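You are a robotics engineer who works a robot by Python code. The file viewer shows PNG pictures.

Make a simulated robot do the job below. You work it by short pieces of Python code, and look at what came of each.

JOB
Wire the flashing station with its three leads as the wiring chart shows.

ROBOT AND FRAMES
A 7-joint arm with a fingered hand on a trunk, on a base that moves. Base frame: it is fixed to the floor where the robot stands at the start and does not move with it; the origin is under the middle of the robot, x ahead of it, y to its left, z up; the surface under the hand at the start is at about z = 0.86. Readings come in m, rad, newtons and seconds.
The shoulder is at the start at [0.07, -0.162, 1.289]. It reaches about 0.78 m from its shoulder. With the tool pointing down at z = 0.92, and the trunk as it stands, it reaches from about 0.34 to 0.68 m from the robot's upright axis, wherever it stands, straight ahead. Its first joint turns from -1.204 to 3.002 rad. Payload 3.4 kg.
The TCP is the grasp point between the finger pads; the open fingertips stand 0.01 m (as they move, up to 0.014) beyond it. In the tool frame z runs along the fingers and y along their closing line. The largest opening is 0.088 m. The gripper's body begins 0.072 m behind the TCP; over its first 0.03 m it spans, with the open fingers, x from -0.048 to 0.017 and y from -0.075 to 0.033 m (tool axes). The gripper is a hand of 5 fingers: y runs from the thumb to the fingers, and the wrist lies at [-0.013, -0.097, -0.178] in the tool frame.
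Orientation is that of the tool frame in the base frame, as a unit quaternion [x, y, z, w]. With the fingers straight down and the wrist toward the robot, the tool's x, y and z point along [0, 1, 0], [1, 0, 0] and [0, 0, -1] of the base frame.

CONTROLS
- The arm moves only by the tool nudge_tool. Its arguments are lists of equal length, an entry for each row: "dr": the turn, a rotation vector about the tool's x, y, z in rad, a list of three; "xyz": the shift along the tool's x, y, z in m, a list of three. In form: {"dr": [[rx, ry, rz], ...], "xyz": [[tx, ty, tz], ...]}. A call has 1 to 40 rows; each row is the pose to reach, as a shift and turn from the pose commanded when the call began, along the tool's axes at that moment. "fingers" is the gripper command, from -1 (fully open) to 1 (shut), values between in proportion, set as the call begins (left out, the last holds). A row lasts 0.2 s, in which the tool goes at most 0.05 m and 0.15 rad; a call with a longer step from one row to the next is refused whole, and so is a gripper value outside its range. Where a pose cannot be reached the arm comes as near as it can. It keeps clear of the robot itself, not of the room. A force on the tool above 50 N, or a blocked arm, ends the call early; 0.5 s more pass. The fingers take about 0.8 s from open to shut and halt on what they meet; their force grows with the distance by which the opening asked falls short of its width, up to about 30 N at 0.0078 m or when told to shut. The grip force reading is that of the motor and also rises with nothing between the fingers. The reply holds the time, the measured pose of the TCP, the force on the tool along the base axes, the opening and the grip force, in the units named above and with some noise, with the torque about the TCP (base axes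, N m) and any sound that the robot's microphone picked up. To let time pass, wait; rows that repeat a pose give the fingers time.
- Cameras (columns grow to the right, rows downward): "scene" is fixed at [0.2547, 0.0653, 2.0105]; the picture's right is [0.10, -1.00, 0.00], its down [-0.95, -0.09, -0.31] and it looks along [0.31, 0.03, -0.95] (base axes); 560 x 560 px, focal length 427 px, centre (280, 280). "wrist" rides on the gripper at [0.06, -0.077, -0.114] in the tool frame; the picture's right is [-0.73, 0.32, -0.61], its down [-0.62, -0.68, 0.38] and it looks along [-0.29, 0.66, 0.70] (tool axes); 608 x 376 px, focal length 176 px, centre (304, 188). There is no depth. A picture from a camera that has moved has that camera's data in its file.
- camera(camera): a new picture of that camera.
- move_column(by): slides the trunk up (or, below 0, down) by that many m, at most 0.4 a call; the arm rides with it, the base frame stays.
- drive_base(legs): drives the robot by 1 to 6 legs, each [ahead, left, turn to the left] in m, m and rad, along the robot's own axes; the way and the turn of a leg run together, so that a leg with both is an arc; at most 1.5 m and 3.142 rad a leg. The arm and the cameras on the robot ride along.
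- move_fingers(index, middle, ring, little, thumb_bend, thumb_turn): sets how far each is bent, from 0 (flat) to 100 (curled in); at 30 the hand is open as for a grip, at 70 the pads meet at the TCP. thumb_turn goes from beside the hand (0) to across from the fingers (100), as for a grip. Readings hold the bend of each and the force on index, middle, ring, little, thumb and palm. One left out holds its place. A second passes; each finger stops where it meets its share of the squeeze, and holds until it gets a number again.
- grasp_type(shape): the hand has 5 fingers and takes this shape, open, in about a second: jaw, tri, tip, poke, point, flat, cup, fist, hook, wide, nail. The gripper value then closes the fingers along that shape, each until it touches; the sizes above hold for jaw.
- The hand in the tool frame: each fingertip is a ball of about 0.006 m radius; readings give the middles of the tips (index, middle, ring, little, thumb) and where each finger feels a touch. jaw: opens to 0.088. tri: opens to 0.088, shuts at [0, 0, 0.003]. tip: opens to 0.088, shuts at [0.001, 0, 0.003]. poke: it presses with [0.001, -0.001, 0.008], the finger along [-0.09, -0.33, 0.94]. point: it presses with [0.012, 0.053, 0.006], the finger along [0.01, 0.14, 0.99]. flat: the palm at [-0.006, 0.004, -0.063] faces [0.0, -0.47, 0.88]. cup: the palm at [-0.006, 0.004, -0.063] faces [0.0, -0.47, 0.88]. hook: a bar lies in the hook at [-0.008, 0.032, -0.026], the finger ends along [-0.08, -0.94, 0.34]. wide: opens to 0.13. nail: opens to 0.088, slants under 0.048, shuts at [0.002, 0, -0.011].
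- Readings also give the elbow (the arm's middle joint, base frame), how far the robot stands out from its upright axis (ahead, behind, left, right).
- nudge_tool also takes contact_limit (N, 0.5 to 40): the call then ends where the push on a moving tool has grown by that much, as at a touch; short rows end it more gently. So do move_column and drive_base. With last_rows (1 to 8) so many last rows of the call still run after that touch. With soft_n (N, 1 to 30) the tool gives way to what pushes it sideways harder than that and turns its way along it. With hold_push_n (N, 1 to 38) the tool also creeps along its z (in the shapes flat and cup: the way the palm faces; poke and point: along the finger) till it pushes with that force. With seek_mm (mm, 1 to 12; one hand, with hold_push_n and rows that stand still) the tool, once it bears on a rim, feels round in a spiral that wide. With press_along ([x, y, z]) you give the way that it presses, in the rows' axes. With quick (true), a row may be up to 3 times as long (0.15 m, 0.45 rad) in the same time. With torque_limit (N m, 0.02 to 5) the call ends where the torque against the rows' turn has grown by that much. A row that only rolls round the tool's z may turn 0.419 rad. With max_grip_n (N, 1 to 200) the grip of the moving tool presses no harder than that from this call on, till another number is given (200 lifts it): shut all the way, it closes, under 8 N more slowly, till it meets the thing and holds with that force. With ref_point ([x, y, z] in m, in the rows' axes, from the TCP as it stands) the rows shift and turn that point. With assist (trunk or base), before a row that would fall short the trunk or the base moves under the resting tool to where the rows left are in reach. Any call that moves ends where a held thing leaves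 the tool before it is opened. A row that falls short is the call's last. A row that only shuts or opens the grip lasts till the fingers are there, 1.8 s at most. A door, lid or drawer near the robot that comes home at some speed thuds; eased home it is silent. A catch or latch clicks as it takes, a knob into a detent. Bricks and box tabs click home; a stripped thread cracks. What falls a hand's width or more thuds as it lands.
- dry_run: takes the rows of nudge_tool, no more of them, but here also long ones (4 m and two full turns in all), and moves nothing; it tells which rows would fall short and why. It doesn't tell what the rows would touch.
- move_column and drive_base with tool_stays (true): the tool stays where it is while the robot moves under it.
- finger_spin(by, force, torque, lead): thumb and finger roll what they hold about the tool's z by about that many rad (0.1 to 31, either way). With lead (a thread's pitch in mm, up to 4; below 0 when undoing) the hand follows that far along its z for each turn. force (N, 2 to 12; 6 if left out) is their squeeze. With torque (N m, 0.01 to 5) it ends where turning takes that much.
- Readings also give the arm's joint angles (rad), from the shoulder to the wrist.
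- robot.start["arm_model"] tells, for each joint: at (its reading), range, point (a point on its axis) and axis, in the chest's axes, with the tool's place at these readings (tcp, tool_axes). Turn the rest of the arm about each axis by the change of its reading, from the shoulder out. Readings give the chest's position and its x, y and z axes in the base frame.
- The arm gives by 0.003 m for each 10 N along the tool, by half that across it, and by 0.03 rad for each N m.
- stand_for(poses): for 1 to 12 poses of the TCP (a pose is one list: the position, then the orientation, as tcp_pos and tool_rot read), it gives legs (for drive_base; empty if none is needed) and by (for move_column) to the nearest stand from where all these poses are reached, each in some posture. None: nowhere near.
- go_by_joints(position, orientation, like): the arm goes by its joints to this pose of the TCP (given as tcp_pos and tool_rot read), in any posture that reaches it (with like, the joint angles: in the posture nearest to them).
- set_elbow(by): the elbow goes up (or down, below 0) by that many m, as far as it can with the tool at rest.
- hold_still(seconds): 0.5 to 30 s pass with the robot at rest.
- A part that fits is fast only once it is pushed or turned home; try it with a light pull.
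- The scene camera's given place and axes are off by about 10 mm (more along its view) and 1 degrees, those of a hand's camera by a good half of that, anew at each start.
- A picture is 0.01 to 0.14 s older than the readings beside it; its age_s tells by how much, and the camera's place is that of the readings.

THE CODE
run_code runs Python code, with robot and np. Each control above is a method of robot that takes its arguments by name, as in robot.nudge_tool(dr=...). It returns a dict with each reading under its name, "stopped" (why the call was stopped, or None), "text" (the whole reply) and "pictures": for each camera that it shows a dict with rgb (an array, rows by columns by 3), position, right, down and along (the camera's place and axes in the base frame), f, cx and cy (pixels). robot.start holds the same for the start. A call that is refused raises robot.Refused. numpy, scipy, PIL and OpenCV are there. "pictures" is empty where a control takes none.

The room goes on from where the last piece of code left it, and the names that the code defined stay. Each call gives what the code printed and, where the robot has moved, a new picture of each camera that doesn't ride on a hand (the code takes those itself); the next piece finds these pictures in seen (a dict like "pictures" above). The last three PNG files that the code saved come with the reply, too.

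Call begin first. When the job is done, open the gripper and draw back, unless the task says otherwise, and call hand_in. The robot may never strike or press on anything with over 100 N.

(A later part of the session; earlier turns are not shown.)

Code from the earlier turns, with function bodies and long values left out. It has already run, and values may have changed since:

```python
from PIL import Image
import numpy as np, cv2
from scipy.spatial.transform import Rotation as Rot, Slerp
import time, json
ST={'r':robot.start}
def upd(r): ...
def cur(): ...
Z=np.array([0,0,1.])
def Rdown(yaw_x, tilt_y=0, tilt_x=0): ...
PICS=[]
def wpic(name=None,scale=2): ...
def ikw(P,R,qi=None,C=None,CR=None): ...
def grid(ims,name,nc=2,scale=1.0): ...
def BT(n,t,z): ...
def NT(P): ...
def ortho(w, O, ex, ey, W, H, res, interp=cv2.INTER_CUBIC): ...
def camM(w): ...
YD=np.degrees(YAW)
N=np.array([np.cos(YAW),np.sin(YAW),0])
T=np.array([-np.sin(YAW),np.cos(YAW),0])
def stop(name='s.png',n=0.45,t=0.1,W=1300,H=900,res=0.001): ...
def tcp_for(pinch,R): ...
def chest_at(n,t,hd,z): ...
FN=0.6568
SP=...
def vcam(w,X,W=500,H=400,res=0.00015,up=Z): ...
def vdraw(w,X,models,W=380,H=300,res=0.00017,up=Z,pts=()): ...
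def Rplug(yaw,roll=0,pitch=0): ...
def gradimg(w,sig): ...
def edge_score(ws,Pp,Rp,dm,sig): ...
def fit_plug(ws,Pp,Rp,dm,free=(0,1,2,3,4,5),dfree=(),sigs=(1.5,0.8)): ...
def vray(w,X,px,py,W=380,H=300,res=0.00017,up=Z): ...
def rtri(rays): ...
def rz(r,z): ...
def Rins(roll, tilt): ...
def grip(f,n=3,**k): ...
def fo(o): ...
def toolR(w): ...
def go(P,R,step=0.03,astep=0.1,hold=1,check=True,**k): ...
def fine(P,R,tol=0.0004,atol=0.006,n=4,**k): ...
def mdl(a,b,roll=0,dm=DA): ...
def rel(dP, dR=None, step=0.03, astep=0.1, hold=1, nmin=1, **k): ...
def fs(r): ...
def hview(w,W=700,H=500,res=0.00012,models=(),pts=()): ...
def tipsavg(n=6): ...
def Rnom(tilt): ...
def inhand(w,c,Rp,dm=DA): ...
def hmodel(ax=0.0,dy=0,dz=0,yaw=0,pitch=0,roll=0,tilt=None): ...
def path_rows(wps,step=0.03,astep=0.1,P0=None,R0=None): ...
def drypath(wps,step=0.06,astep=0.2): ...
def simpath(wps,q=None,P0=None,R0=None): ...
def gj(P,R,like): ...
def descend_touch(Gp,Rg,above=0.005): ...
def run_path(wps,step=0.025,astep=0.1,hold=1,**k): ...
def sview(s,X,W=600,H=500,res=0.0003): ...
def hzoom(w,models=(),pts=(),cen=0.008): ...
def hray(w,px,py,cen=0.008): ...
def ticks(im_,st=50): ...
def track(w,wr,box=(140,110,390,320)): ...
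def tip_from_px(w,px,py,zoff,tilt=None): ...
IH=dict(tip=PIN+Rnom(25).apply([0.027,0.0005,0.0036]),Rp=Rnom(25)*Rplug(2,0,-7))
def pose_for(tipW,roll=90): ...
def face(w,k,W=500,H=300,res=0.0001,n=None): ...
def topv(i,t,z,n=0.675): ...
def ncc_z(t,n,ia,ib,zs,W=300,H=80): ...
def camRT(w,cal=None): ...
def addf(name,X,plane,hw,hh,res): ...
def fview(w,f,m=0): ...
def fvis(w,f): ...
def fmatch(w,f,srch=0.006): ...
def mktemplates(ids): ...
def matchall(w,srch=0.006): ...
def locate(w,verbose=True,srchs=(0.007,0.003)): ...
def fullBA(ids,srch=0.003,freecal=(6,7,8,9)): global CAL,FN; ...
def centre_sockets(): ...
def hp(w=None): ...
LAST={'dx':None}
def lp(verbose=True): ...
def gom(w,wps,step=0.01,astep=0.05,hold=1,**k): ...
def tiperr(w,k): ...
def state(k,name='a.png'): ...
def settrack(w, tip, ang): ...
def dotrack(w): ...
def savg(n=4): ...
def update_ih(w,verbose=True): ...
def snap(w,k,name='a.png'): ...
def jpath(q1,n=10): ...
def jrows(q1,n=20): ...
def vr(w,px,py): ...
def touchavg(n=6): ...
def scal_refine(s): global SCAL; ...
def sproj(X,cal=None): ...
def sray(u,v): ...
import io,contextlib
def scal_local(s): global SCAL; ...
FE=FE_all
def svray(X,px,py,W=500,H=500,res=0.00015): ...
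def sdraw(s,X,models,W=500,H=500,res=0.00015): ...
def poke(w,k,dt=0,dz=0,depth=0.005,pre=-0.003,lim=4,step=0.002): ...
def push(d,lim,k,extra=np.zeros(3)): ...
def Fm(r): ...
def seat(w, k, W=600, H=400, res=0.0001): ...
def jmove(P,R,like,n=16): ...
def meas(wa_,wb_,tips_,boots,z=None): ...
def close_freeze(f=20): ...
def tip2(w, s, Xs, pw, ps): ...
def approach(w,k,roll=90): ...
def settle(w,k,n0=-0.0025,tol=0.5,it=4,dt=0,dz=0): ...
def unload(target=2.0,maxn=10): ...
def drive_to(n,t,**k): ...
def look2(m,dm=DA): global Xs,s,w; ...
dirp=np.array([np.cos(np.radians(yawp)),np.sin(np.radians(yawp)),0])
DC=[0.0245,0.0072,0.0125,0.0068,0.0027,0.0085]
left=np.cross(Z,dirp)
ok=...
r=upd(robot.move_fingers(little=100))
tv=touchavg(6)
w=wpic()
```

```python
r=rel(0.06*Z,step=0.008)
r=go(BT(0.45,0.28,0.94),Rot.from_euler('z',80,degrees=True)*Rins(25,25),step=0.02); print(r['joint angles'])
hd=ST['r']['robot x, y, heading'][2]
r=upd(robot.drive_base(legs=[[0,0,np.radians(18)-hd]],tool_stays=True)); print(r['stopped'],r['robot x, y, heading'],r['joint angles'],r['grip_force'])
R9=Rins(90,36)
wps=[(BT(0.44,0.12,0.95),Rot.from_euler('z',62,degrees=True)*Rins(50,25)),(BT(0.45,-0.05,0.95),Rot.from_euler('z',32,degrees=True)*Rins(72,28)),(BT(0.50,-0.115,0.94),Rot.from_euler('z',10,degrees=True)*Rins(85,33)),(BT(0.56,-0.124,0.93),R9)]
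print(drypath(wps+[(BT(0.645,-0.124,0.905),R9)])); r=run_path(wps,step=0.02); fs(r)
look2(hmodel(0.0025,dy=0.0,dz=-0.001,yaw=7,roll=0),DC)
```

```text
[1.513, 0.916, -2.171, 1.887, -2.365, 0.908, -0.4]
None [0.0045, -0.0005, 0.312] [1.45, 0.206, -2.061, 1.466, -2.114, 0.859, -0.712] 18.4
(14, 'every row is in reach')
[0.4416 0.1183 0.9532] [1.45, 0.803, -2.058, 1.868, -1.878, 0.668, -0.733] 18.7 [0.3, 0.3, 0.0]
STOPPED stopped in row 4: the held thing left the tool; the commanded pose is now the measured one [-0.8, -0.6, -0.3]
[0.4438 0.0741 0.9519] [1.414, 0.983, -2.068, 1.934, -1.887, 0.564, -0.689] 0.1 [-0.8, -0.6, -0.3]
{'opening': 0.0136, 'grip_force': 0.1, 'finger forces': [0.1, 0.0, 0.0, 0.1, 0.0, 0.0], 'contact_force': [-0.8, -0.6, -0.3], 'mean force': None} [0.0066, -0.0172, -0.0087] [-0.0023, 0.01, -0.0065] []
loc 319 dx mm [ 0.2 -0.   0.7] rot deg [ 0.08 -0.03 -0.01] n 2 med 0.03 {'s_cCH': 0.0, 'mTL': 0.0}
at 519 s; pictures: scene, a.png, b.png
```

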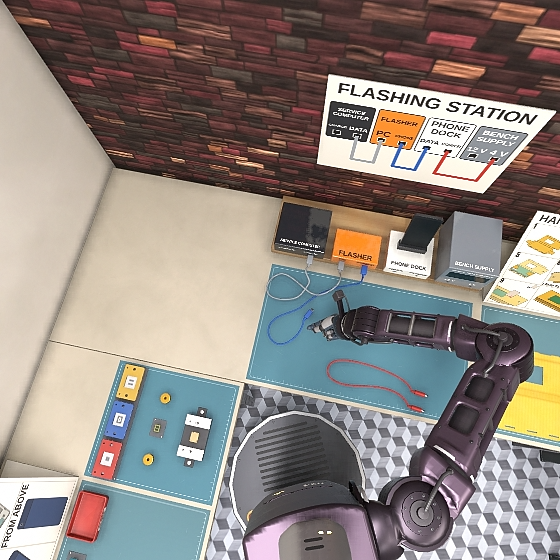

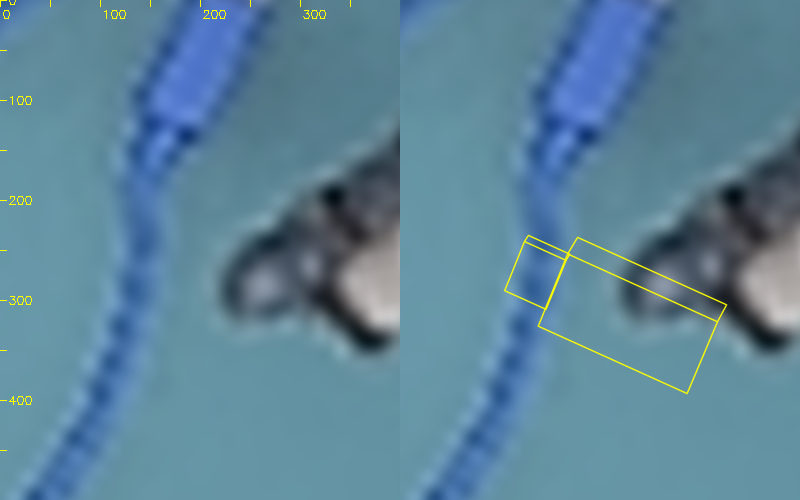

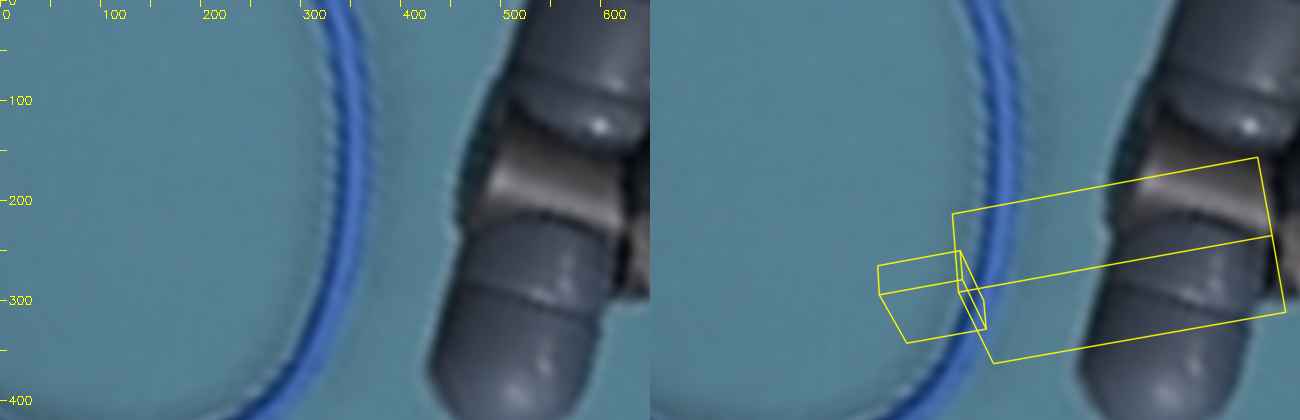

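```python
print(ST['r']['text'][-200:])
r=grip(fo(0.03),n=3); print(r['fingertips'])
s=stop('b.png',n=0.5,t=-0.05,W=900,H=560,res=0.0007)
Xc=rz(sray(307.5,313),0.865); print(NT(Xc))
```

```text
.3055]
chest axes: [[0.9509, 0.3096, -0.0017], [-0.3096, 0.9509, 0.0007], [0.0018, -0.0001, 1.0]]
heard: thud
stopped in row 4: the held thing left the tool; the commanded pose is now the measured one
[[-0.0003, 0.0208, 0.0036], [-0.0071, -0.0038, -0.04], [-0.02, -0.0062, -0.0472], [-0.031, -0.0072, -0.0519], [0.0004, -0.0216, 0.003]]
[0.5024 0.0856 0.865 ]
at 520 s; pictures: scene, b.png
```

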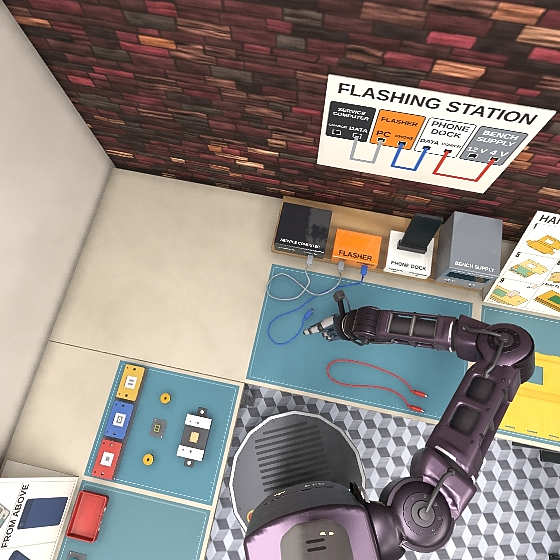

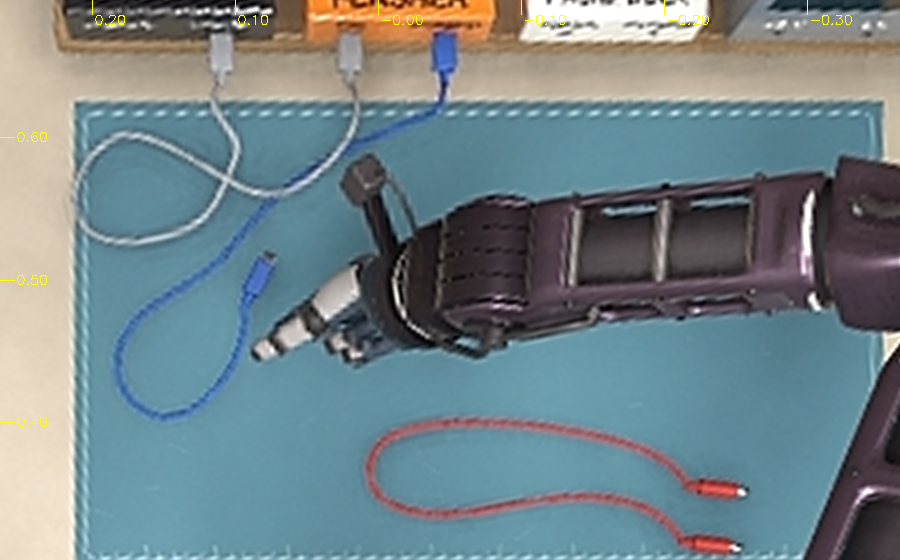

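```python
Xc=BT(0.503,0.083,0.865)
r=go(BT(0.49,0.06,0.95),Rdown(75,5,0)); w1=wpic(); print(r['joint angles'])
r=go(BT(0.55,0.05,0.935),Rdown(70,25,-5)); w2=wpic(); print(r['joint angles'])
grid([ticks(vcam(w_,Xc,500,350,0.00015)) for w_ in (w1,w2)],'a.png')
for hd in (60,80,100):
  for z in (1.27,1.37):
    C,CR=chest_at(0,0,hd,z); out=[]
    for P,R in ((Xc,Rdown(-32,10)),(BT(0.55,-0.05,0.93),Rdown(YD,10)),(BT(0.64,-0.124,0.905),Rdown(YD,10))):
        q,e,pts=ikw(P,R,[0,1.8,-1.4,1.7,-1.9,0.9,0.3],C,CR); out.append((q.round(1).tolist(),round(float(e),3)))
    print(hd,z,out)
```

```text
[1.555, 0.639, -2.246, 2.025, -2.539, 1.312, -0.775]
Traceback (most recent call last):
  File "code101", line 4, in <module>
    r=go(BT(0.55,0.05,0.935),Rdown(70,25,-5)); w2=wpic(); print(r['joint angles'])
  File "code27", line 11, in go
    if not t.startswith('every'): raise RuntimeError(t[:400])
                                  ^^^^^^^^^^^^^^^^^^^^^^^^^^^
RuntimeError: would fall short: row 4 (row 4: joint 3, 5 at its end (1 is at the shoulder); short by 0.009 m and 0.052 rad; another posture of the arm reaches the last pose; with assist the robot looks for a place from which the rows are in reach)
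fingertips at the last pose, as now bent (base frame): [[0.575, -0.025, 0.935], [0.541, -0.037, 0.969], [0.532, -0.051, 0.969], [0.527, -0.06, 0.969], [0.536, -0.008,
at 523 s; pictures: scene
```

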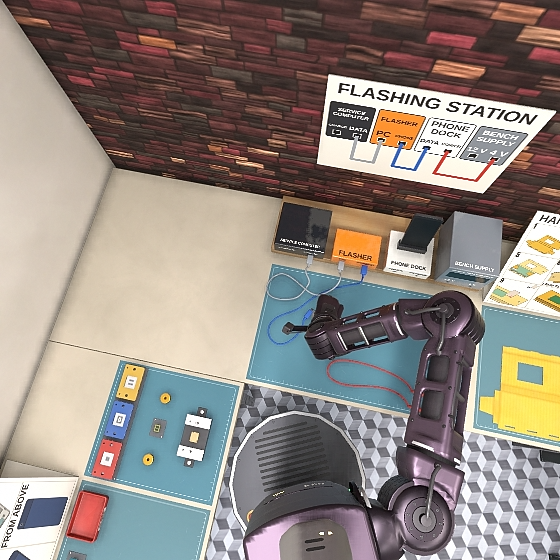

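```python
r=go(BT(0.55,0.05,0.935),Rdown(70,5,0)); w2=wpic(); print(r['joint angles'])
grid([ticks(vcam(w_,Xc,500,350,0.00015)) for w_ in (w1,w2)],'a.png')
for hd in (60,80,100):
  for z in (1.27,1.37):
    C,CR=chest_at(0,0,hd,z); out=[]
    for P,R in ((Xc,Rdown(-32,10)),(BT(0.55,-0.05,0.93),Rdown(YD,10)),(BT(0.64,-0.124,0.905),Rdown(YD,10))):
        q,e,pts=ikw(P,R,[0,1.8,-1.4,1.7,-1.9,0.9,0.3],C,CR); out.append((q.round(1).tolist(),round(float(e),3)))
    print(hd,z,out)
```

```text
[1.511, 0.627, -2.232, 1.754, -2.489, 1.164, -0.85]
60 1.27 [([1.5, 1.1, -2.4, 1.6, -1.4, 1.3, 0.4], 0.0), ([0.1, 1.8, -1.0, 1.9, -1.9, 1.3, 0.1], 0.0), ([0.1, 1.7, -1.1, 1.4, -1.8, 1.1, -0.3], 0.0)]
60 1.37 [([0.8, 1.0, -1.7, 1.2, -1.6, 1.4, 0.3], 0.0), ([0.1, 1.5, -1.1, 1.7, -2.1, 1.3, 0.1], 0.0), ([0.1, 1.4, -1.2, 1.1, -1.9, 1.0, -0.4], 0.0)]
80 1.27 [([0.1, 1.6, -1.2, 1.6, -1.5, 1.2, 0.4], 0.0), ([-0.0, 2.0, -1.5, 1.9, -1.7, 0.7, 0.2], 0.0), ([-0.0, 1.8, -1.8, 1.3, -1.1, 0.4, -0.5], 0.0)]
80 1.37 [([0.1, 1.3, -1.2, 1.3, -1.5, 1.2, 0.3], 0.0), ([-0.0, 1.6, -1.5, 1.6, -1.8, 0.7, 0.2], 0.0), ([-0.1, 1.4, -1.7, 1.0, -1.0, 0.5, -0.6], 0.0)]
100 1.27 [([0.1, 1.7, -1.7, 1.6, -0.8, 0.7, -0.0], 0.0), ([-0.6, 1.7, -1.7, 1.7, -2.0, -0.1, 0.8], 0.0), ([-0.3, 1.3, -2.5, 1.1, -1.9, -0.6, 1.0], 0.0)]
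100 1.37 [([-0.1, 1.4, -1.6, 1.2, -0.8, 0.7, -0.1], 0.0), ([-0.5, 1.5, -1.7, 1.5, -0.9, 0.1, -0.3], 0.0), ([-1.0, 1.0, -0.8, 0.5, -0.7, 0.6, -1.1], 0.0)]
at 525 s; pictures: scene, a.png
```

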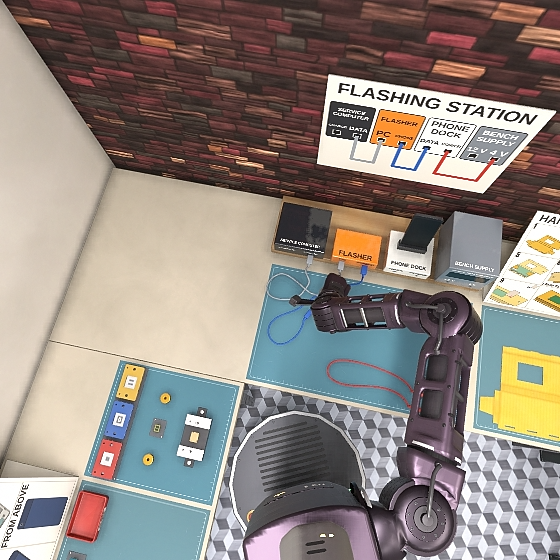

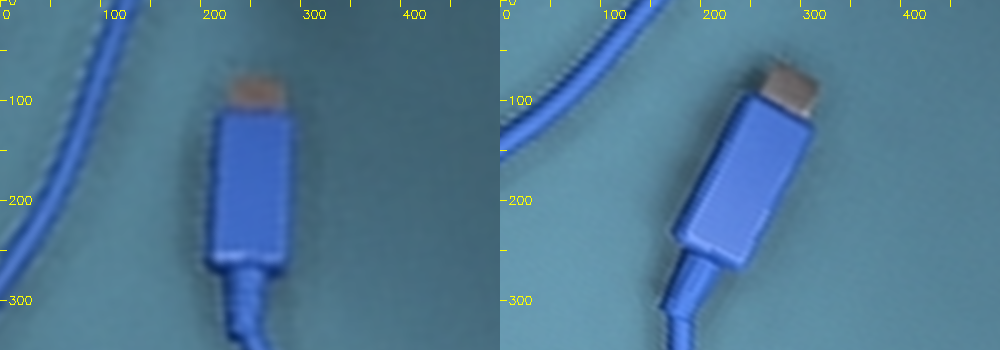

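```python
a,b,yawp=meas(w1,w2,[(258,75),(296,71)],[(245,335),(177,312)],0.865)
PIN=np.array([0.0,-0.0003,0.003])
r=go(BT(0.50,0.08,1.0),Rdown(70,5,0))
r=upd(robot.grasp_type(shape='tri')); r=grip(fo(0.026))
r=upd(robot.move_column(by=0.05))
hd=ST['r']['robot x, y, heading'][2]
r=upd(robot.drive_base(legs=[[0,0,np.radians(85)-hd]],tool_stays=True)); print(r['stopped'],r['robot x, y, heading'],r['joint angles'],NT(cur()[0]))
dirp=np.array([np.cos(np.radians(yawp)),np.sin(np.radians(yawp)),0])
Gp=a-dirp*0.0215; Gp[2]=0.8665; TILT=2; Rg=Rdown(yawp,TILT)
wps=[(BT(0.50,0.08,0.97),Rdown(20,5,0)),(tcp_for(Gp+0.05*Z,Rg),Rg),(tcp_for(Gp,Rg),Rg),(BT(0.55,-0.05,0.93),Rdown(YD,2)),(BT(0.64,-0.124,0.905),Rdown(YD,2))]
print(drypath(wps)); simpath(wps)
```

```text
tri [0.5193 0.0746 0.8618] [0.4823 0.0931 0.8586] [0.0005 0.0005] [0. 0.] 0.041536280642935394
[0.5183 0.0753 0.865 ] [0.4815 0.0939 0.865 ] 0.041266223231922326 yaw -33.71916274685097
None [-0.0003, 0.0004, 0.739] [1.688, 1.148, -2.386, 2.222, -2.546, 1.414, -0.648] [0.5014 0.0842 1.0522]
(16, 'every row is in reach')
[ 1.51  0.76 -2.42  1.75 -1.95  1.36  0.04] 0.0065 elbow [ 0.48 -0.01  1.35] wrist [0.43 0.15 1.15]
[ 1.25  0.67 -2.2   1.12 -1.32  1.36  0.18] 0.0 elbow [0.46 0.02 1.29] wrist [0.53 0.18 1.1 ]
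[ 1.1   0.55 -2.17  0.85 -1.29  1.32  0.06] 0.0 elbow [0.43 0.04 1.25] wrist [0.53 0.18 1.05]
[ 1.37  1.   -2.41  1.44 -1.74  1.19 -0.09] 0.0 elbow [ 0.47 -0.08  1.33] wrist [0.53 0.05 1.11]
[ 1.13  0.95 -2.33  0.84 -1.51  1.03 -0.61] 0.0001 elbow [ 0.46 -0.08  1.28] wrist [ 0.62 -0.03  1.08]
at 534 s; pictures: scene
```

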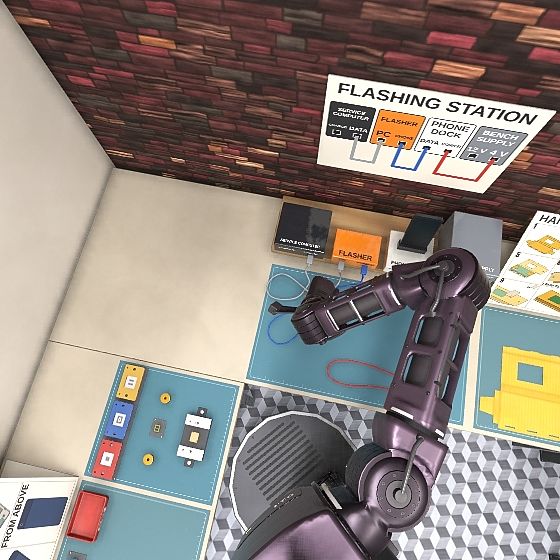

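```python
r=go(BT(0.51,0.08,0.96),Rdown(30,8,0)); print(r['joint angles'])
for k in range(2):
    hd=ST['r']['robot x, y, heading'][2]
    if abs(hd-np.radians(80))<0.05: break
    r=upd(robot.drive_base(legs=[[0,0,np.radians(80)-hd]],tool_stays=True)); print(r['stopped'],r['robot x, y, heading'],r['joint angles'],NT(cur()[0]))
r=go(tcp_for(Gp+0.05*Z,Rg),Rg); print(r['joint angles'])
r=go(tcp_for(Gp+0.012*Z,Rg),Rg); print(r['joint angles']); w=wpic()
print(drypath([(tcp_for(Gp,Rg),Rg),(BT(0.55,-0.05,0.93),Rdown(YD,2)),(BT(0.64,-0.124,0.905),Rdown(YD,2))]))
Image.fromarray(ticks(hzoom(w,[mdl(a,b,90,DC)]))).save('a.png')
```

```text
[1.4, 0.846, -2.309, 1.789, -2.206, 1.408, -0.033]
None [0.0034, -0.0025, 1.392] [1.306, 1.7, -2.443, 1.986, -2.398, 1.216, 0.094] [0.5134 0.0756 0.962 ]
[1.173, 1.461, -2.365, 1.428, -1.203, 1.033, 0.15]
[0.923, 1.319, -2.25, 1.267, -1.065, 0.948, 0.056]
(6, 'every row is in reach')
at 547 s; pictures: scene, a.png
```

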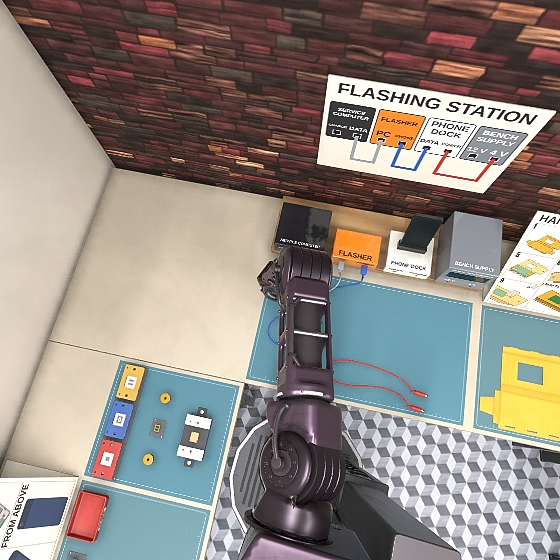

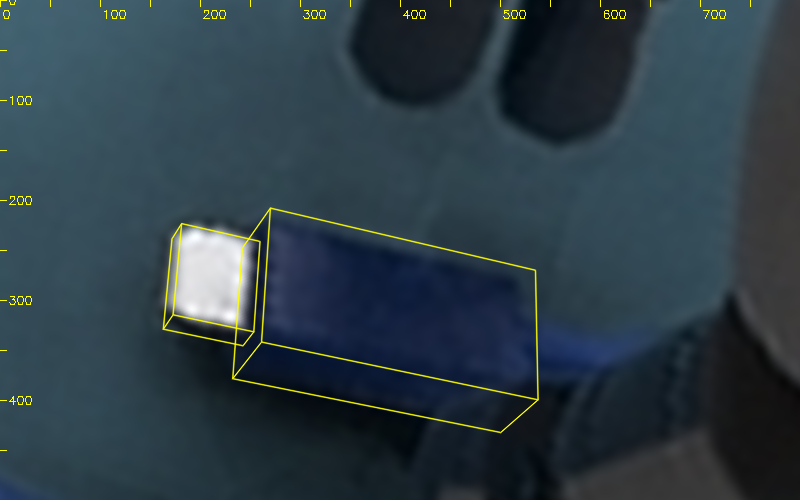

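```python
w=descend_touch(Gp+0.0005*dirp,Rg); i0=hzoom(w); fs(ST['r'])
r=upd(robot.nudge_tool(dr=[[0,0,0]]*5,xyz=[[0,0,0]]*5,hold_push_n=3)); fs(r); w=wpic(); P,R=hp(w); print(NT(P+R.apply(PIN)))
r=upd(robot.nudge_tool(dr=[[0,0,0]]*6,xyz=[[0,0,0]]*6,hold_push_n=3,fingers=1,max_grip_n=5)); fs(r)
w=wpic(); P,R=hp(w); print(NT(P+R.apply(PIN))); i1=hzoom(w)
grid([ticks(i0),ticks(i1)],'a.png',2,0.8)
```

```text
STOPPED stopped in row 8: the force on the tool changed by as much as was asked; the commanded pos [0.4, 1.0, 2.2]
pinch cam [0.5004 0.0842 0.8656] tcp [0.5014 0.0835 0.867 ] want [0.4996 0.0848 0.8665]
{'opening': 0.0263, 'grip_force': 0.1, 'finger forces': [0.1, 0.8, 0.0, 0.0, 0.4, 0.0], 'contact_force': [0.4, 1.0, 2.2], 'mean force': None} [0.0069, 0.0193, 0.0041] [-0.0002, -0.0199, 0.0017] [('touch', [None, [-0.0109, 0.0171, 0.0103], None, None, [0.0034, -0.0229, 0.0089]])]
{'opening': 0.0259, 'grip_force': 0.0, 'finger forces': [0.0, 2.5, 0.0, 0.1, 0.0, 0.0], 'contact_force': [-0.4, -0.2, 2.5], 'mean force': [0.14, 0.22, 3.11]} [0.0069, 0.0193, 0.0041] [-0.0002, -0.0199, 0.0017] [('touch', [None, [-0.0107, 0.0175, 0.0095], None, None, None])]
[0.5004 0.084  0.8658]
{'opening': 0.0067, 'grip_force': 4.8, 'finger forces': [6.8, 2.3, 0.0, 0.1, 5.8, 0.1], 'contact_force': [0.4, 0.3, 3.5], 'mean force': [-0.36, -0.5, 3.14]} [0.0069, 0.0068, 0.0044] [0.0006, -0.0137, 0.0022] [('touch', [[0.0067, 0.0054, 0.0068], [-0.0081, 0.005, 0.0042], None, None, [0.0005, -0.0094, 0.0023]])]
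[0.5007 0.084  0.866 ]
at 552 s; pictures: scene, a.png
```

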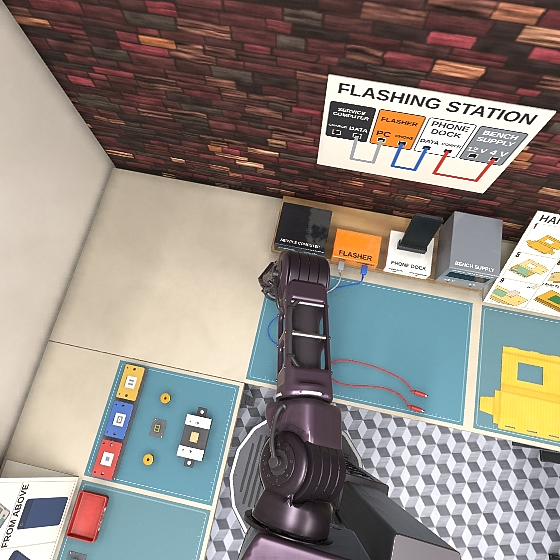

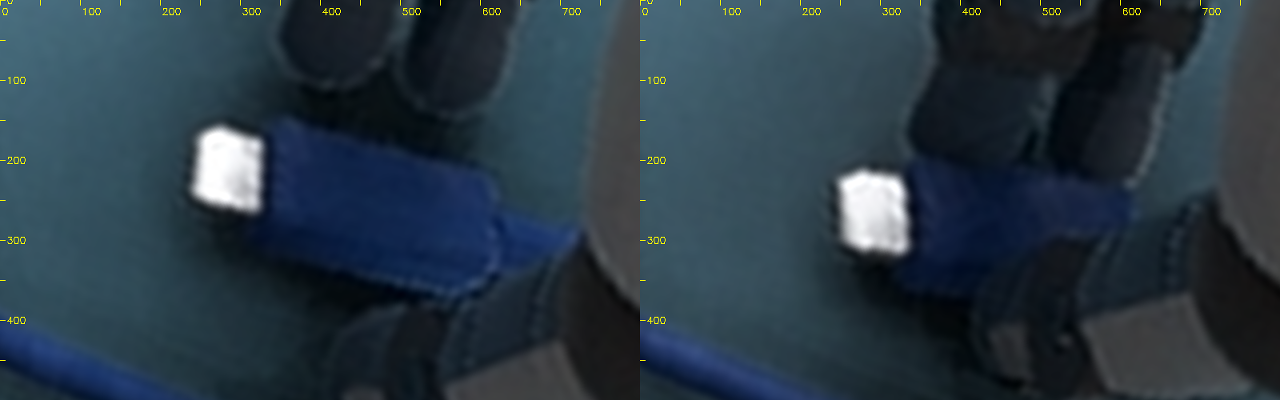

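```python
r=rel(0.001*Z); r=grip(fo(0.022),n=3)
r=rel(-0.0027*dirp+0.0008*np.cross(Z,dirp))
r=upd(robot.nudge_tool(dr=[[0,0,0]]*6,xyz=[[0,0,0]]*6,hold_push_n=2.5)); fs(r); w=wpic(); i0=hzoom(w)
r=upd(robot.nudge_tool(dr=[[0,0,0]]*6,xyz=[[0,0,0]]*6,hold_push_n=2.5,fingers=1,max_grip_n=5)); fs(r); wtab=wpic(); i1=hzoom(wtab)
r=rel(0.004*Z,step=0.002,max_grip_n=8); fs(r); print(r['touch']); i2=hzoom(wpic())
r=grip(1,n=4,max_grip_n=15); r=upd(robot.move_fingers(little=100)); fs(r)
tv=touchavg(6); print(tv*1000,ST['r']['fingertips']); i3=hzoom(wpic())
grid([ticks(i)[:450] for i in (i0,i1,i2,i3)],'a.png',2,0.8)
```

```text
{'opening': 0.0208, 'grip_force': 0.1, 'finger forces': [0.0, 1.2, 0.0, 0.1, 2.2, 0.0], 'contact_force': [0.5, -0.4, 4.6], 'mean force': [-0.07, -0.24, 2.4]} [0.0074, 0.017, 0.0036] [0.0006, -0.0172, 0.0027] [('touch', [None, [-0.0099, 0.0149, 0.0105], None, None, [0.003, -0.0185, 0.0093]])]
{'opening': 0.0065, 'grip_force': 4.8, 'finger forces': [3.3, 3.1, 0.0, 0.1, 7.1, 0.0], 'contact_force': [0.3, -0.9, 1.7], 'mean force': [0.56, 0.82, 2.8]} [0.0082, 0.0088, 0.0029] [0.0003, -0.012, 0.0026] [('touch', [[0.0081, 0.0044, 0.0032], [-0.0077, 0.0054, 0.0037], None, None, [0.0004, -0.0078, 0.0041]])]
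{'opening': 0.0063, 'grip_force': 8.2, 'finger forces': [4.3, 4.2, 0.0, 0.1, 8.8, 0.1], 'contact_force': [0.3, -0.4, 0.4], 'mean force': None} [0.0072, 0.0088, 0.0042] [0.0002, -0.0113, 0.0032] [('touch', [[0.007, 0.0053, 0.0031], [-0.0065, 0.0054, 0.0032], None, None, [-0.0003, -0.0073, 0.0033]])]
[[0.007, 0.0053, 0.0031], [-0.0065, 0.0054, 0.0032], None, None, [-0.0003, -0.0073, 0.0033]]
{'opening': 0.0056, 'grip_force': 15.0, 'finger forces': [7.6, 7.2, 0.0, 0.0, 14.9, 0.0], 'contact_force': [-0.2, -0.4, -0.3], 'mean force': [0.12, -0.33, 0.17]} [0.0068, 0.0077, 0.0032] [0.0002, -0.0113, 0.0032] [('touch', [[0.0072, 0.0042, 0.0035], [-0.007, 0.006, 0.0021], None, None, [0.0003, -0.0069, 0.0025]])]
[[ 6.9167  5.1167  2.75  ]
 [-7.1667  6.1167  2.9167]
 [-0.15   -6.8833  2.85  ]] [[0.0068, 0.0077, 0.0032], [-0.0073, 0.0097, 0.0029], [-0.0209, -0.004, -0.0558], [-0.0301, -0.0068, -0.0576], [0.0002, -0.0113, 0.0032]]
at 565 s; pictures: scene, a.png
```

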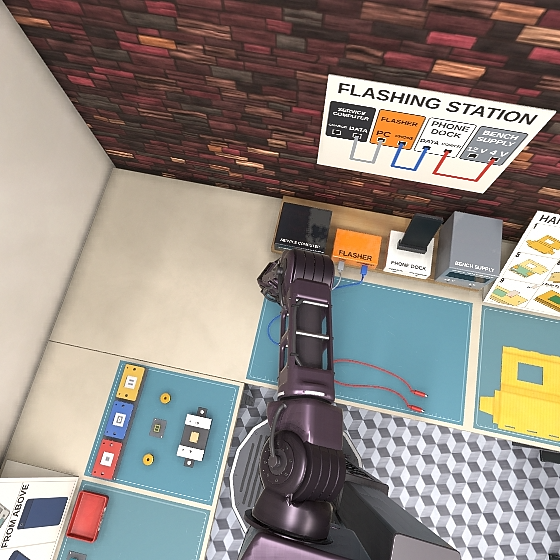

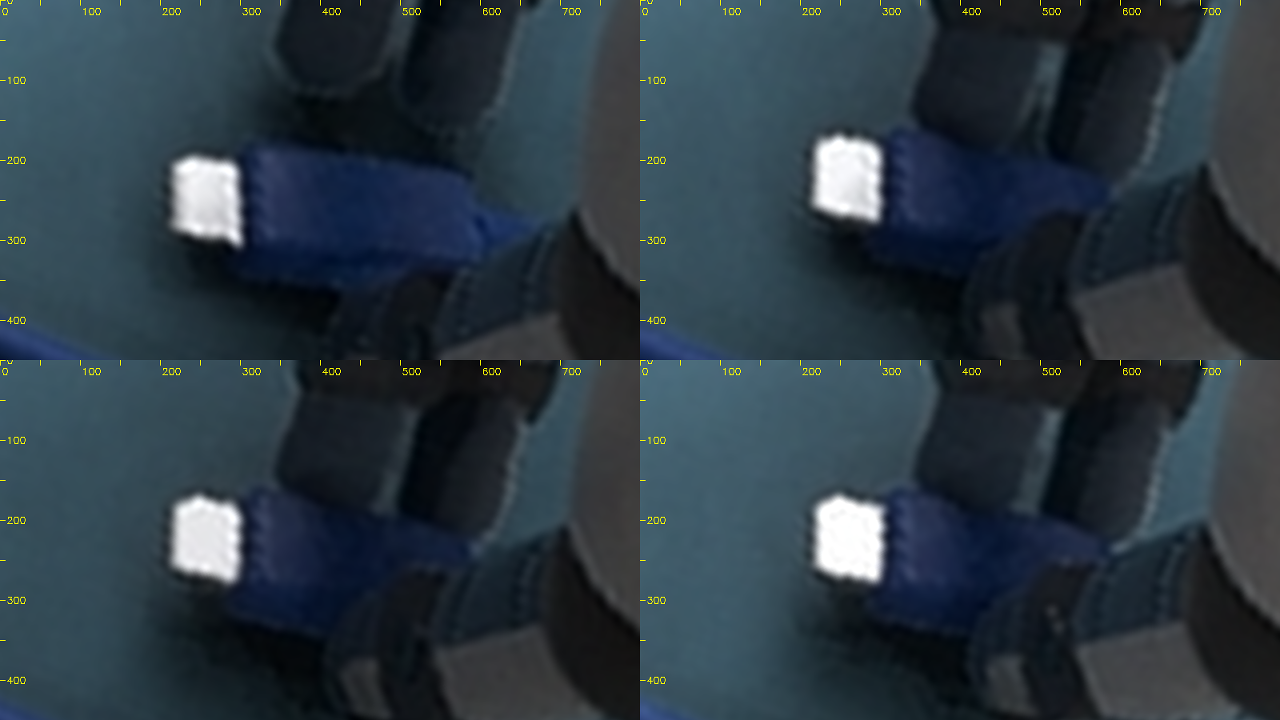

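```python
r=rel(0.018*Z,step=0.006)
R0_=Rdown(YD-4,TILT)
wps=[(BT(0.49,0.0,0.89),Rdown(-30,TILT)),(BT(0.50,-0.09,0.89),Rdown(-20,TILT)),(BT(0.54,-0.12,0.895),R0_),(BT(0.58,-0.124,0.912),R0_)]
print(drypath(wps)); r=run_path(wps,step=0.012); fs(r)
LAST['dx']=None
w=lp(); 
m=hmodel(0.0035,dy=0.0,dz=-0.002,yaw=4,roll=90)
grid([ticks(hzoom(w))[:420,100:700],hzoom(w,[inhand(w,*m,DC)])[:420,100:700]],'a.png',2)
Image.fromarray(w['rgb']).save('b.png')
```

```text
(6, 'every row is in reach')
[0.4918 0.0013 0.8901] [0.723, 1.475, -2.168, 1.471, -1.236, 0.77, 0.091] 14.7 [-0.1, 0.3, 0.6]
[ 0.501  -0.0918  0.8924] [0.531, 1.491, -2.265, 1.497, -1.333, 0.489, -0.012] 14.7 [-0.6, -1.0, -0.4]
[ 0.5416 -0.1192  0.8972] [0.443, 1.477, -2.285, 1.384, -1.288, 0.396, -0.218] 14.6 [-0.7, 0.9, -0.2]
[ 0.5832 -0.1237  0.9122] [0.365, 1.489, -2.215, 1.229, -0.965, 0.457, -0.583] 14.6 [0.4, -0.4, 0.1]
{'opening': 0.0057, 'grip_force': 14.6, 'finger forces': [7.4, 7.3, 0.1, 0.0, 14.8, 0.0], 'contact_force': [0.4, -0.4, 0.1], 'mean force': None} [0.0068, 0.0077, 0.0032] [0.0002, -0.0113, 0.0032] [('touch', [[0.0076, 0.0045, 0.0028], [-0.0075, 0.0057, 0.0028], None, None, [0.0004, -0.0076, 0.0029]])]
loc 351 dx mm [ 1.3  2.4 -1. ] rot deg [ 0.11 -0.04 -0.  ] n 2 med 0.04 {'td0': 0.0, 'td1': 0.0}
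at 574 s; pictures: scene, a.png, b.png
```

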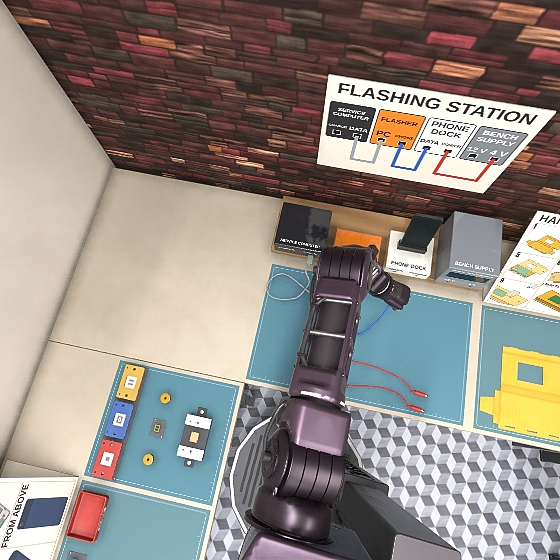

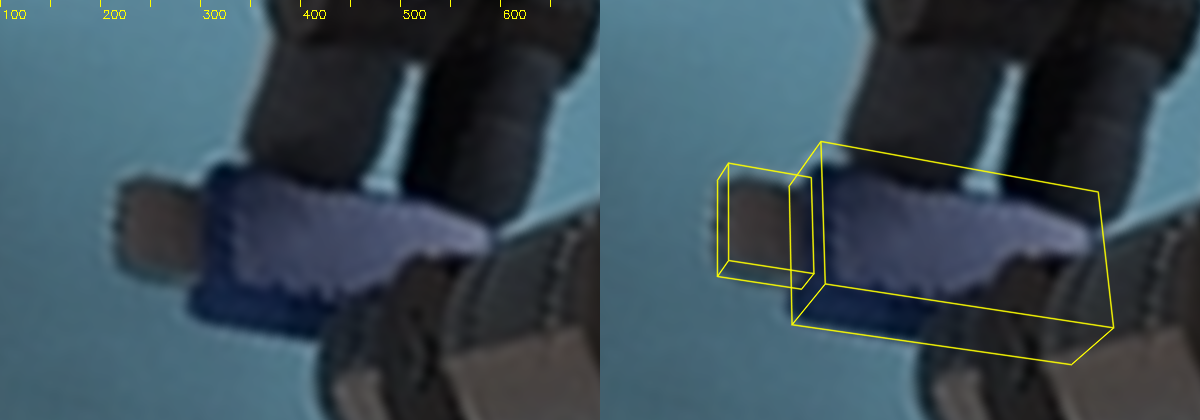

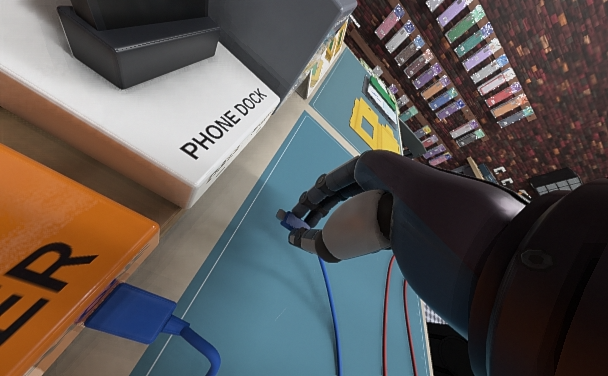

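```python
wA=w; newv=[w['id']]
for d_ in (BT(-0.04,0,0.0),BT(-0.04,0,0.01),BT(0.03,0.0,0.02),BT(0.04,-0.04,0.0),BT(-0.04,-0.02,-0.02)):
    r=rel(d_,step=0.012,hold=2); w=wpic(); newv.append(w['id'])
print(NT(cur()[0]),r['finger forces'],newv)
for j,t in enumerate(np.arange(-0.116,-0.2,-0.0145)): addf(f'tdd{j}',BT(0.6725,t,0.9262),'top',34,30,0.00025)
for j,t in enumerate((-0.032,-0.046)): addf(f'tff{j}',BT(0.674,t,0.9262),'top',32,34,0.00025)
addf('mTR',BT(0.6235,-0.345,0.860),'top',30,30,0.0006)
addf('m2TL',BT(0.6235,-0.385,0.860),'top',30,30,0.0006)
for j,t in enumerate((-0.268,-0.30,-0.335)): addf(f'sup{j}',BT(FN,t,0.988),'front',50,24,0.0004)
for j,(t,z) in enumerate(((-0.256,0.94),(-0.345,0.94),(-0.256,0.972),(-0.345,0.972))): addf(f'dis{j}',BT(FN,t,z),'front',24,24,0.0004)
print([ (k,NT(FE[k]['X']).round(4)) for k in ('tf3','td0','td1','mTL')])
rolled=[169,170,171,192,215,216,217,235,275,276,277,296]
for i in newv:
    PICS[i]['dx']=None; locate(PICS[i])
ims=[ortho(PICS[i],BT(FN,-0.25,0.95),-T,-Z,750,330,0.0004)[0] for i in (3,21,newv[2],newv[5])]
grid(ims,'a.png',2)
```

```text
[ 0.5324 -0.1841  0.9224] [7.5, 7.3, 0.0, 0.0, 14.8, 0.0] [351, 353, 355, 357, 359, 361]
[('tf3', array([ 0.6722, -0.0426,  0.9279])), ('td0', array([ 0.6691, -0.1232,  0.9275])), ('td1', array([ 0.6693, -0.1535,  0.9275])), ('mTL', array([0.6223, 0.2229, 0.8595]))]
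loc 351 dx mm [ 1.3  2.4 -1. ] rot deg [ 0.11 -0.04 -0.  ] n 2 med 0.04 {'td0': 0.0, 'td1': 0.0}
loc 353 dx mm [0.7 2.5 0.9] rot deg [0.3  0.   0.22] n 6 med 0.09 {'s_dD': 0.1, 'l_dD': 0.2, 's_dP': 0.1, 'l_dP': 0.0, 'td0': 0.2, 'td1': 0.0}
loc 355 dx mm [0.8 1.6 1.5] rot deg [ 0.34 -0.13  0.18] n 9 med 0.05 {'s_dD': 0.0, 'l_dD': 0.0, 's_dP': 0.1, 'l_dP': 0.1, 's_V12': 0.2, 'l_V12': 0.0, 's_V4': 0.2, 'l_V4': 0.0, 'td1': 0.1}
loc 357 dx mm [1.5 1.4 0.7] rot deg [ 0.33 -0.03  0.15] n 7 med 0.06 {'s_dD': 0.0, 'l_dD': 0.1, 's_dP': 0.0, 'l_dP': 0.1, 'l_V12': 0.1, 'td0': 0.2, 'td1': 0.0}
loc 359 dx mm [ 1.   2.7 -0.5] rot deg [0.08 0.11 0.14] n 4 med 0.12 {'s_dD': 0.1, 'l_dD': 0.1, 'td0': 0.2, 'td1': 0.1}
loc 361 dx mm [ 0.4  2.  -1.2] rot deg [ 0.35 -0.1   0.03] n 6 med 0.11 {'s_dP': 0.1, 'l_dP': 0.1, 's_V12': 0.2, 'l_V12': 0.1, 's_V4': 0.2, 'l_V4': 0.1}
at 581 s; pictures: scene, a.png
```

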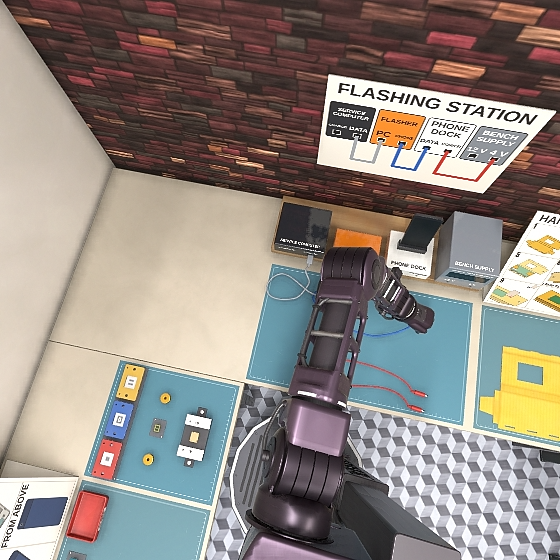

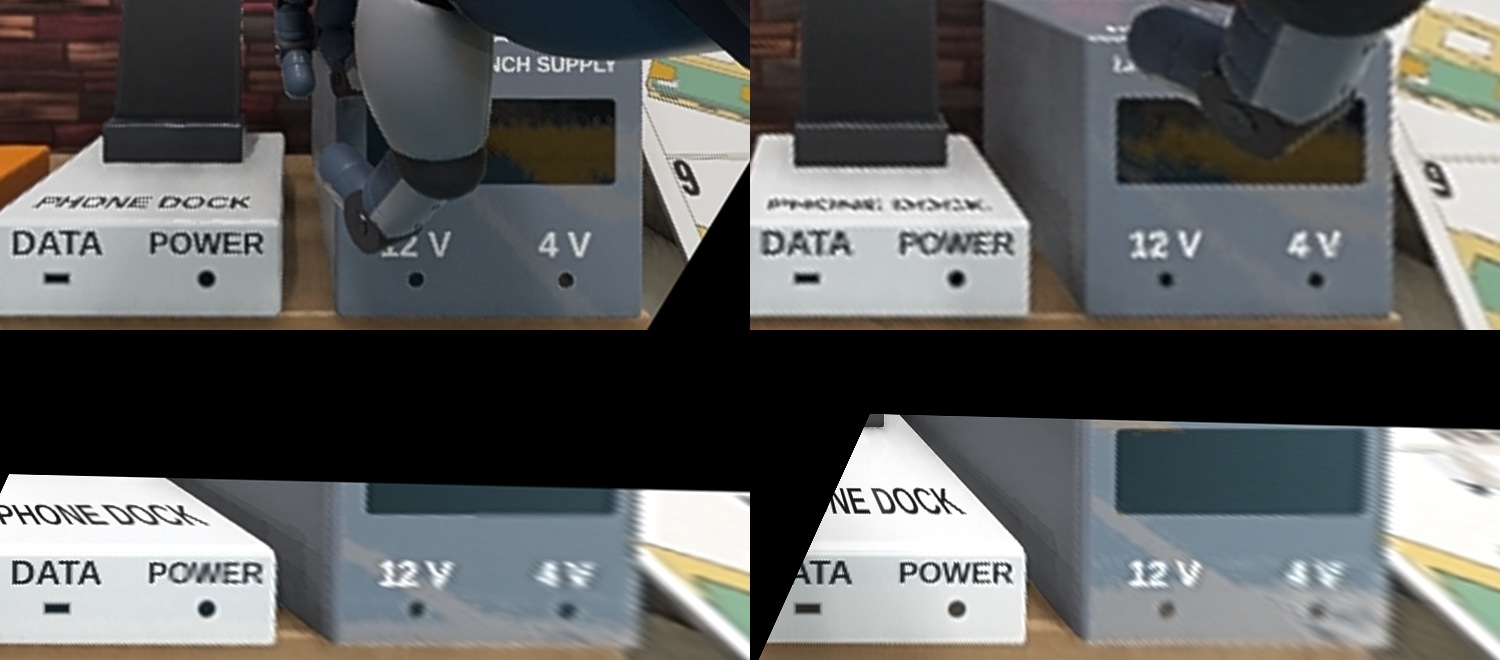

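```python
for j,t in enumerate(np.arange(-0.117,-0.2,-0.0145)): addf(f'tdd{j}',BT(0.6695,t,0.9275),'top',34,30,0.00025)
for j,t in enumerate((-0.03,-0.044)): addf(f'tff{j}',BT(0.672,t,0.9279),'top',32,34,0.00025)
addf('mTR',BT(0.6215,-0.345,0.8595),'top',30,30,0.0006); addf('m2TL',BT(0.6215,-0.387,0.8595),'top',30,30,0.0006)
for j,t in enumerate((-0.265,-0.297,-0.329)): addf(f'sup{j}',BT(FN,t,0.990),'front',45,18,0.0004)
for j,(t,z) in enumerate(((-0.2466,0.9422),(-0.3466,0.9422),(-0.2466,0.9758),(-0.3466,0.9758))): addf(f'dis{j}',BT(FN,t,z),'front',17,17,0.0004)
for k in list(FE):
    if FE[k]['plane']=='wall' and FE[k]['X']@T>0.5: del FE[k]
MAPIDS=[0,2,3,9,10,11,17,19,20,21,22,23,24,108,215,275,277,296]+newv
MAPIDS=[i for i in MAPIDS]
old={k:f['tm'] for k,f in FE.items()}
mktemplates(MAPIDS)
# keep the templates taken before plugs were in the sockets
for k in ('s_cD','s_fPC','s_fPh','l_cD','l_fPC','l_fPh','s_cCH','l_cCH'): FE[k]['tm']=old[k]
for k in ('s_cD','s_fPC','s_fPh'): FE[k]['tm']=None
SPold={k:v.copy() for k,v in SP.items()}
t0=time.time()
with contextlib.redirect_stdout(io.StringIO()) as f_: fullBA(MAPIDS,0.003)
print('\n'.join(f_.getvalue().split('\n')[:1]+f_.getvalue().split('\n')[-9:])); print(time.time()-t0)
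def centre_socket(k,ids,qmin=0.1):
    f=FE['s_'+k]; offs=[]
    for i in ids:
        if fvis(PICS[i],f)<qmin: continue
        b=cv2.GaussianBlur(fview(PICS[i],f,8),(0,0),0.8); tp=b[12:-12,12:-12][::-1,::-1].copy()
        m=cv2.matchTemplate(b,tp,cv2.TM_CCOEFF_NORMED); a,c=np.unravel_index(m.argmax(),m.shape)
        if m.max()<0.7 or a in(0,24) or c in(0,24): continue
        da=0.5*(m[a-1,c]-m[a+1,c])/(m[a-1,c]-2*m[a,c]+m[a+1,c]); db=0.5*(m[a,c-1]-m[a,c+1])/(m[a,c-1]-2*m[a,c]+m[a,c+1])
        offs.append([(c-12+db)/2*f['res'],(a-12+da)/2*f['res']])
    o=np.median(offs,0); SP[k]=f['X']+f['ex']*o[0]+f['ey']*o[1]; print(k,NT(SP[k]),len(offs),(np.std(offs,0)*1000).round(2),'moved',(NT(SP[k]-SPold[k])*1000).round(1))
for k in ('dD','dP','V12','V4'): centre_socket(k,MAPIDS)
print([k for k,f in FE.items() if f['tm'] is not None and f['plane']!='wall'])
```

```text
cal [ 0.3452  0.0005  0.3341 -0.1625] FN 0.6551634663289495 wall 0.8449644074634189 med 0.0408036905351679
277 22 0.04 [-0.  -1.7 -1.4] [ 0.22 -0.2   0.44]
296 24 0.06 [-0.5 -1.1 -1.9] [0.26 0.04 0.53]
351 11 0.03 [-0.1  1.7 -0.5] [ 0.04 -0.1   0.27]
353 16 0.03 [0.1 1.7 0.8] [0.07 0.02 0.29]
355 19 0.04 [0.8 1.  1.7] [0.11 0.01 0.15]
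357 19 0.04 [1.1 1.  0.4] [0.04 0.03 0.16]
359 15 0.05 [-0.   1.8 -0.6] [0.06 0.03 0.33]
361 14 0.06 [-0.   1.8 -0.6] [ 0.18 -0.01  0.  ]

8.267127752304077
dD [ 0.6551 -0.1234  0.9052] 10 [0.06 0.05] moved [-0.9 -0.5  0.6]
dP [ 0.6551 -0.183   0.9052] 9 [0.04 0.03] moved [-0.9 -0.3  0.7]
V12 [ 0.6549 -0.2663  0.9052] 6 [0.05 0.05] moved [-1.9  1.7  0.4]
numpy/_core/fromnumeric.py:3860: RuntimeWarning: Mean of empty slice.
  return _methods._mean(a, axis=axis, dtype=dtype,
numpy/_core/_methods.py:144: RuntimeWarning: invalid value encountered in scalar divide
  ret = ret.dtype.type(ret / rcount)
Traceback (most recent call last):
  File "code109", line 30, in <module>
    for k in ('dD','dP','V12','V4'): centre_socket(k,MAPIDS)
                                     ~~~~~~~~~~~~~^^^^^^^^^^
  File "code109", line 29, in centre_socket
    o=np.median(offs,0); SP[k]=f['X']+f['ex']*o[0]+f['ey']*o[1]; print(k,NT(SP[k]),len(offs),(np.std(offs,0)*1000).round(2),'moved',(NT(SP[k]-SPold[k])*1000).round(1))
                                              ~^^^
IndexError: invalid index to scalar variable.
at 581 s; pictures: none, as the robot has not moved
```

```python
SP['V4']=SP['V12']-0.060*T
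for k in ('cCH','cD','fPC','fPh'): SP[k]=SP[k]+BT(-0.0007,-0.0005,0.0002)
IH['zoff']=-0.002; IH['tip'],o=tip_from_px(wA,219,223,IH['zoff']); print(o)
IH['Rp']=Rnom(TILT)*Rplug(2.5,90,0)
LAST['dx']=PICS[newv[-1]]['dx'].copy()
w=lp()
r=gom(w,[pose_for(SP['dD']-0.06*N+0.004*Z)],step=0.012,hold=2); w=lp(False); tiperr(w,'dD')
w=approach(w,'dD')
Image.fromarray(w['rgb']).save('b.png')
```

```text
[ 0.0227  0.002  -0.002 ]
loc 362 dx mm [-0.3  1.8 -0.4] rot deg [ 0.23 -0.04  0.04] n 15 med 0.07 {'s_dD': 0.1, 's_dP': 0.1, 'l_dP': 0.1, 's_V12': 0.1, 'l_V12': 0.0, 's_V4': 0.1, 'l_V4': 0.0, 'td2': 0.1, 'mTR': 0.1, 'tdd3': 0.0, 'tdd4': 0.1, 'tdd5': 0.0, 'm2TL': 0.2, 'dis0': 0.1, 'dis1': 0.0}
tip-socket mm (n,t,z) [-60.56  -0.88   4.02] axis [ 1.    -0.002  0.002]
[0.26, 1.482, -2.114, 1.143, -0.881, 0.489, -0.705]
tip-socket mm (n,t,z) [-30.69   1.2    3.83] axis [1.    0.008 0.004]
[0.157, 1.414, -2.059, 0.953, -0.644, 0.564, -0.922] [7.4, 7.4, 0.1, 0.0, 14.7, 0.1]
loc 365 dx mm [-0.2  1.2  1. ] rot deg [ 0.03 -0.15  0.38] n 9 med 0.07 {'td1': 0.0, 'td2': 0.1, 'mTR': 0.2, 'tdd1': 0.1, 'tdd2': 0.1, 'tdd3': 0.0, 'tdd4': 0.1, 'tdd5': 0.1, 'tff1': 0.0}
tip-socket mm (n,t,z) [-7.59 -0.75  0.3 ] axis [ 1.    -0.001  0.003]
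at 586 s; pictures: scene, a.png, b.png
```

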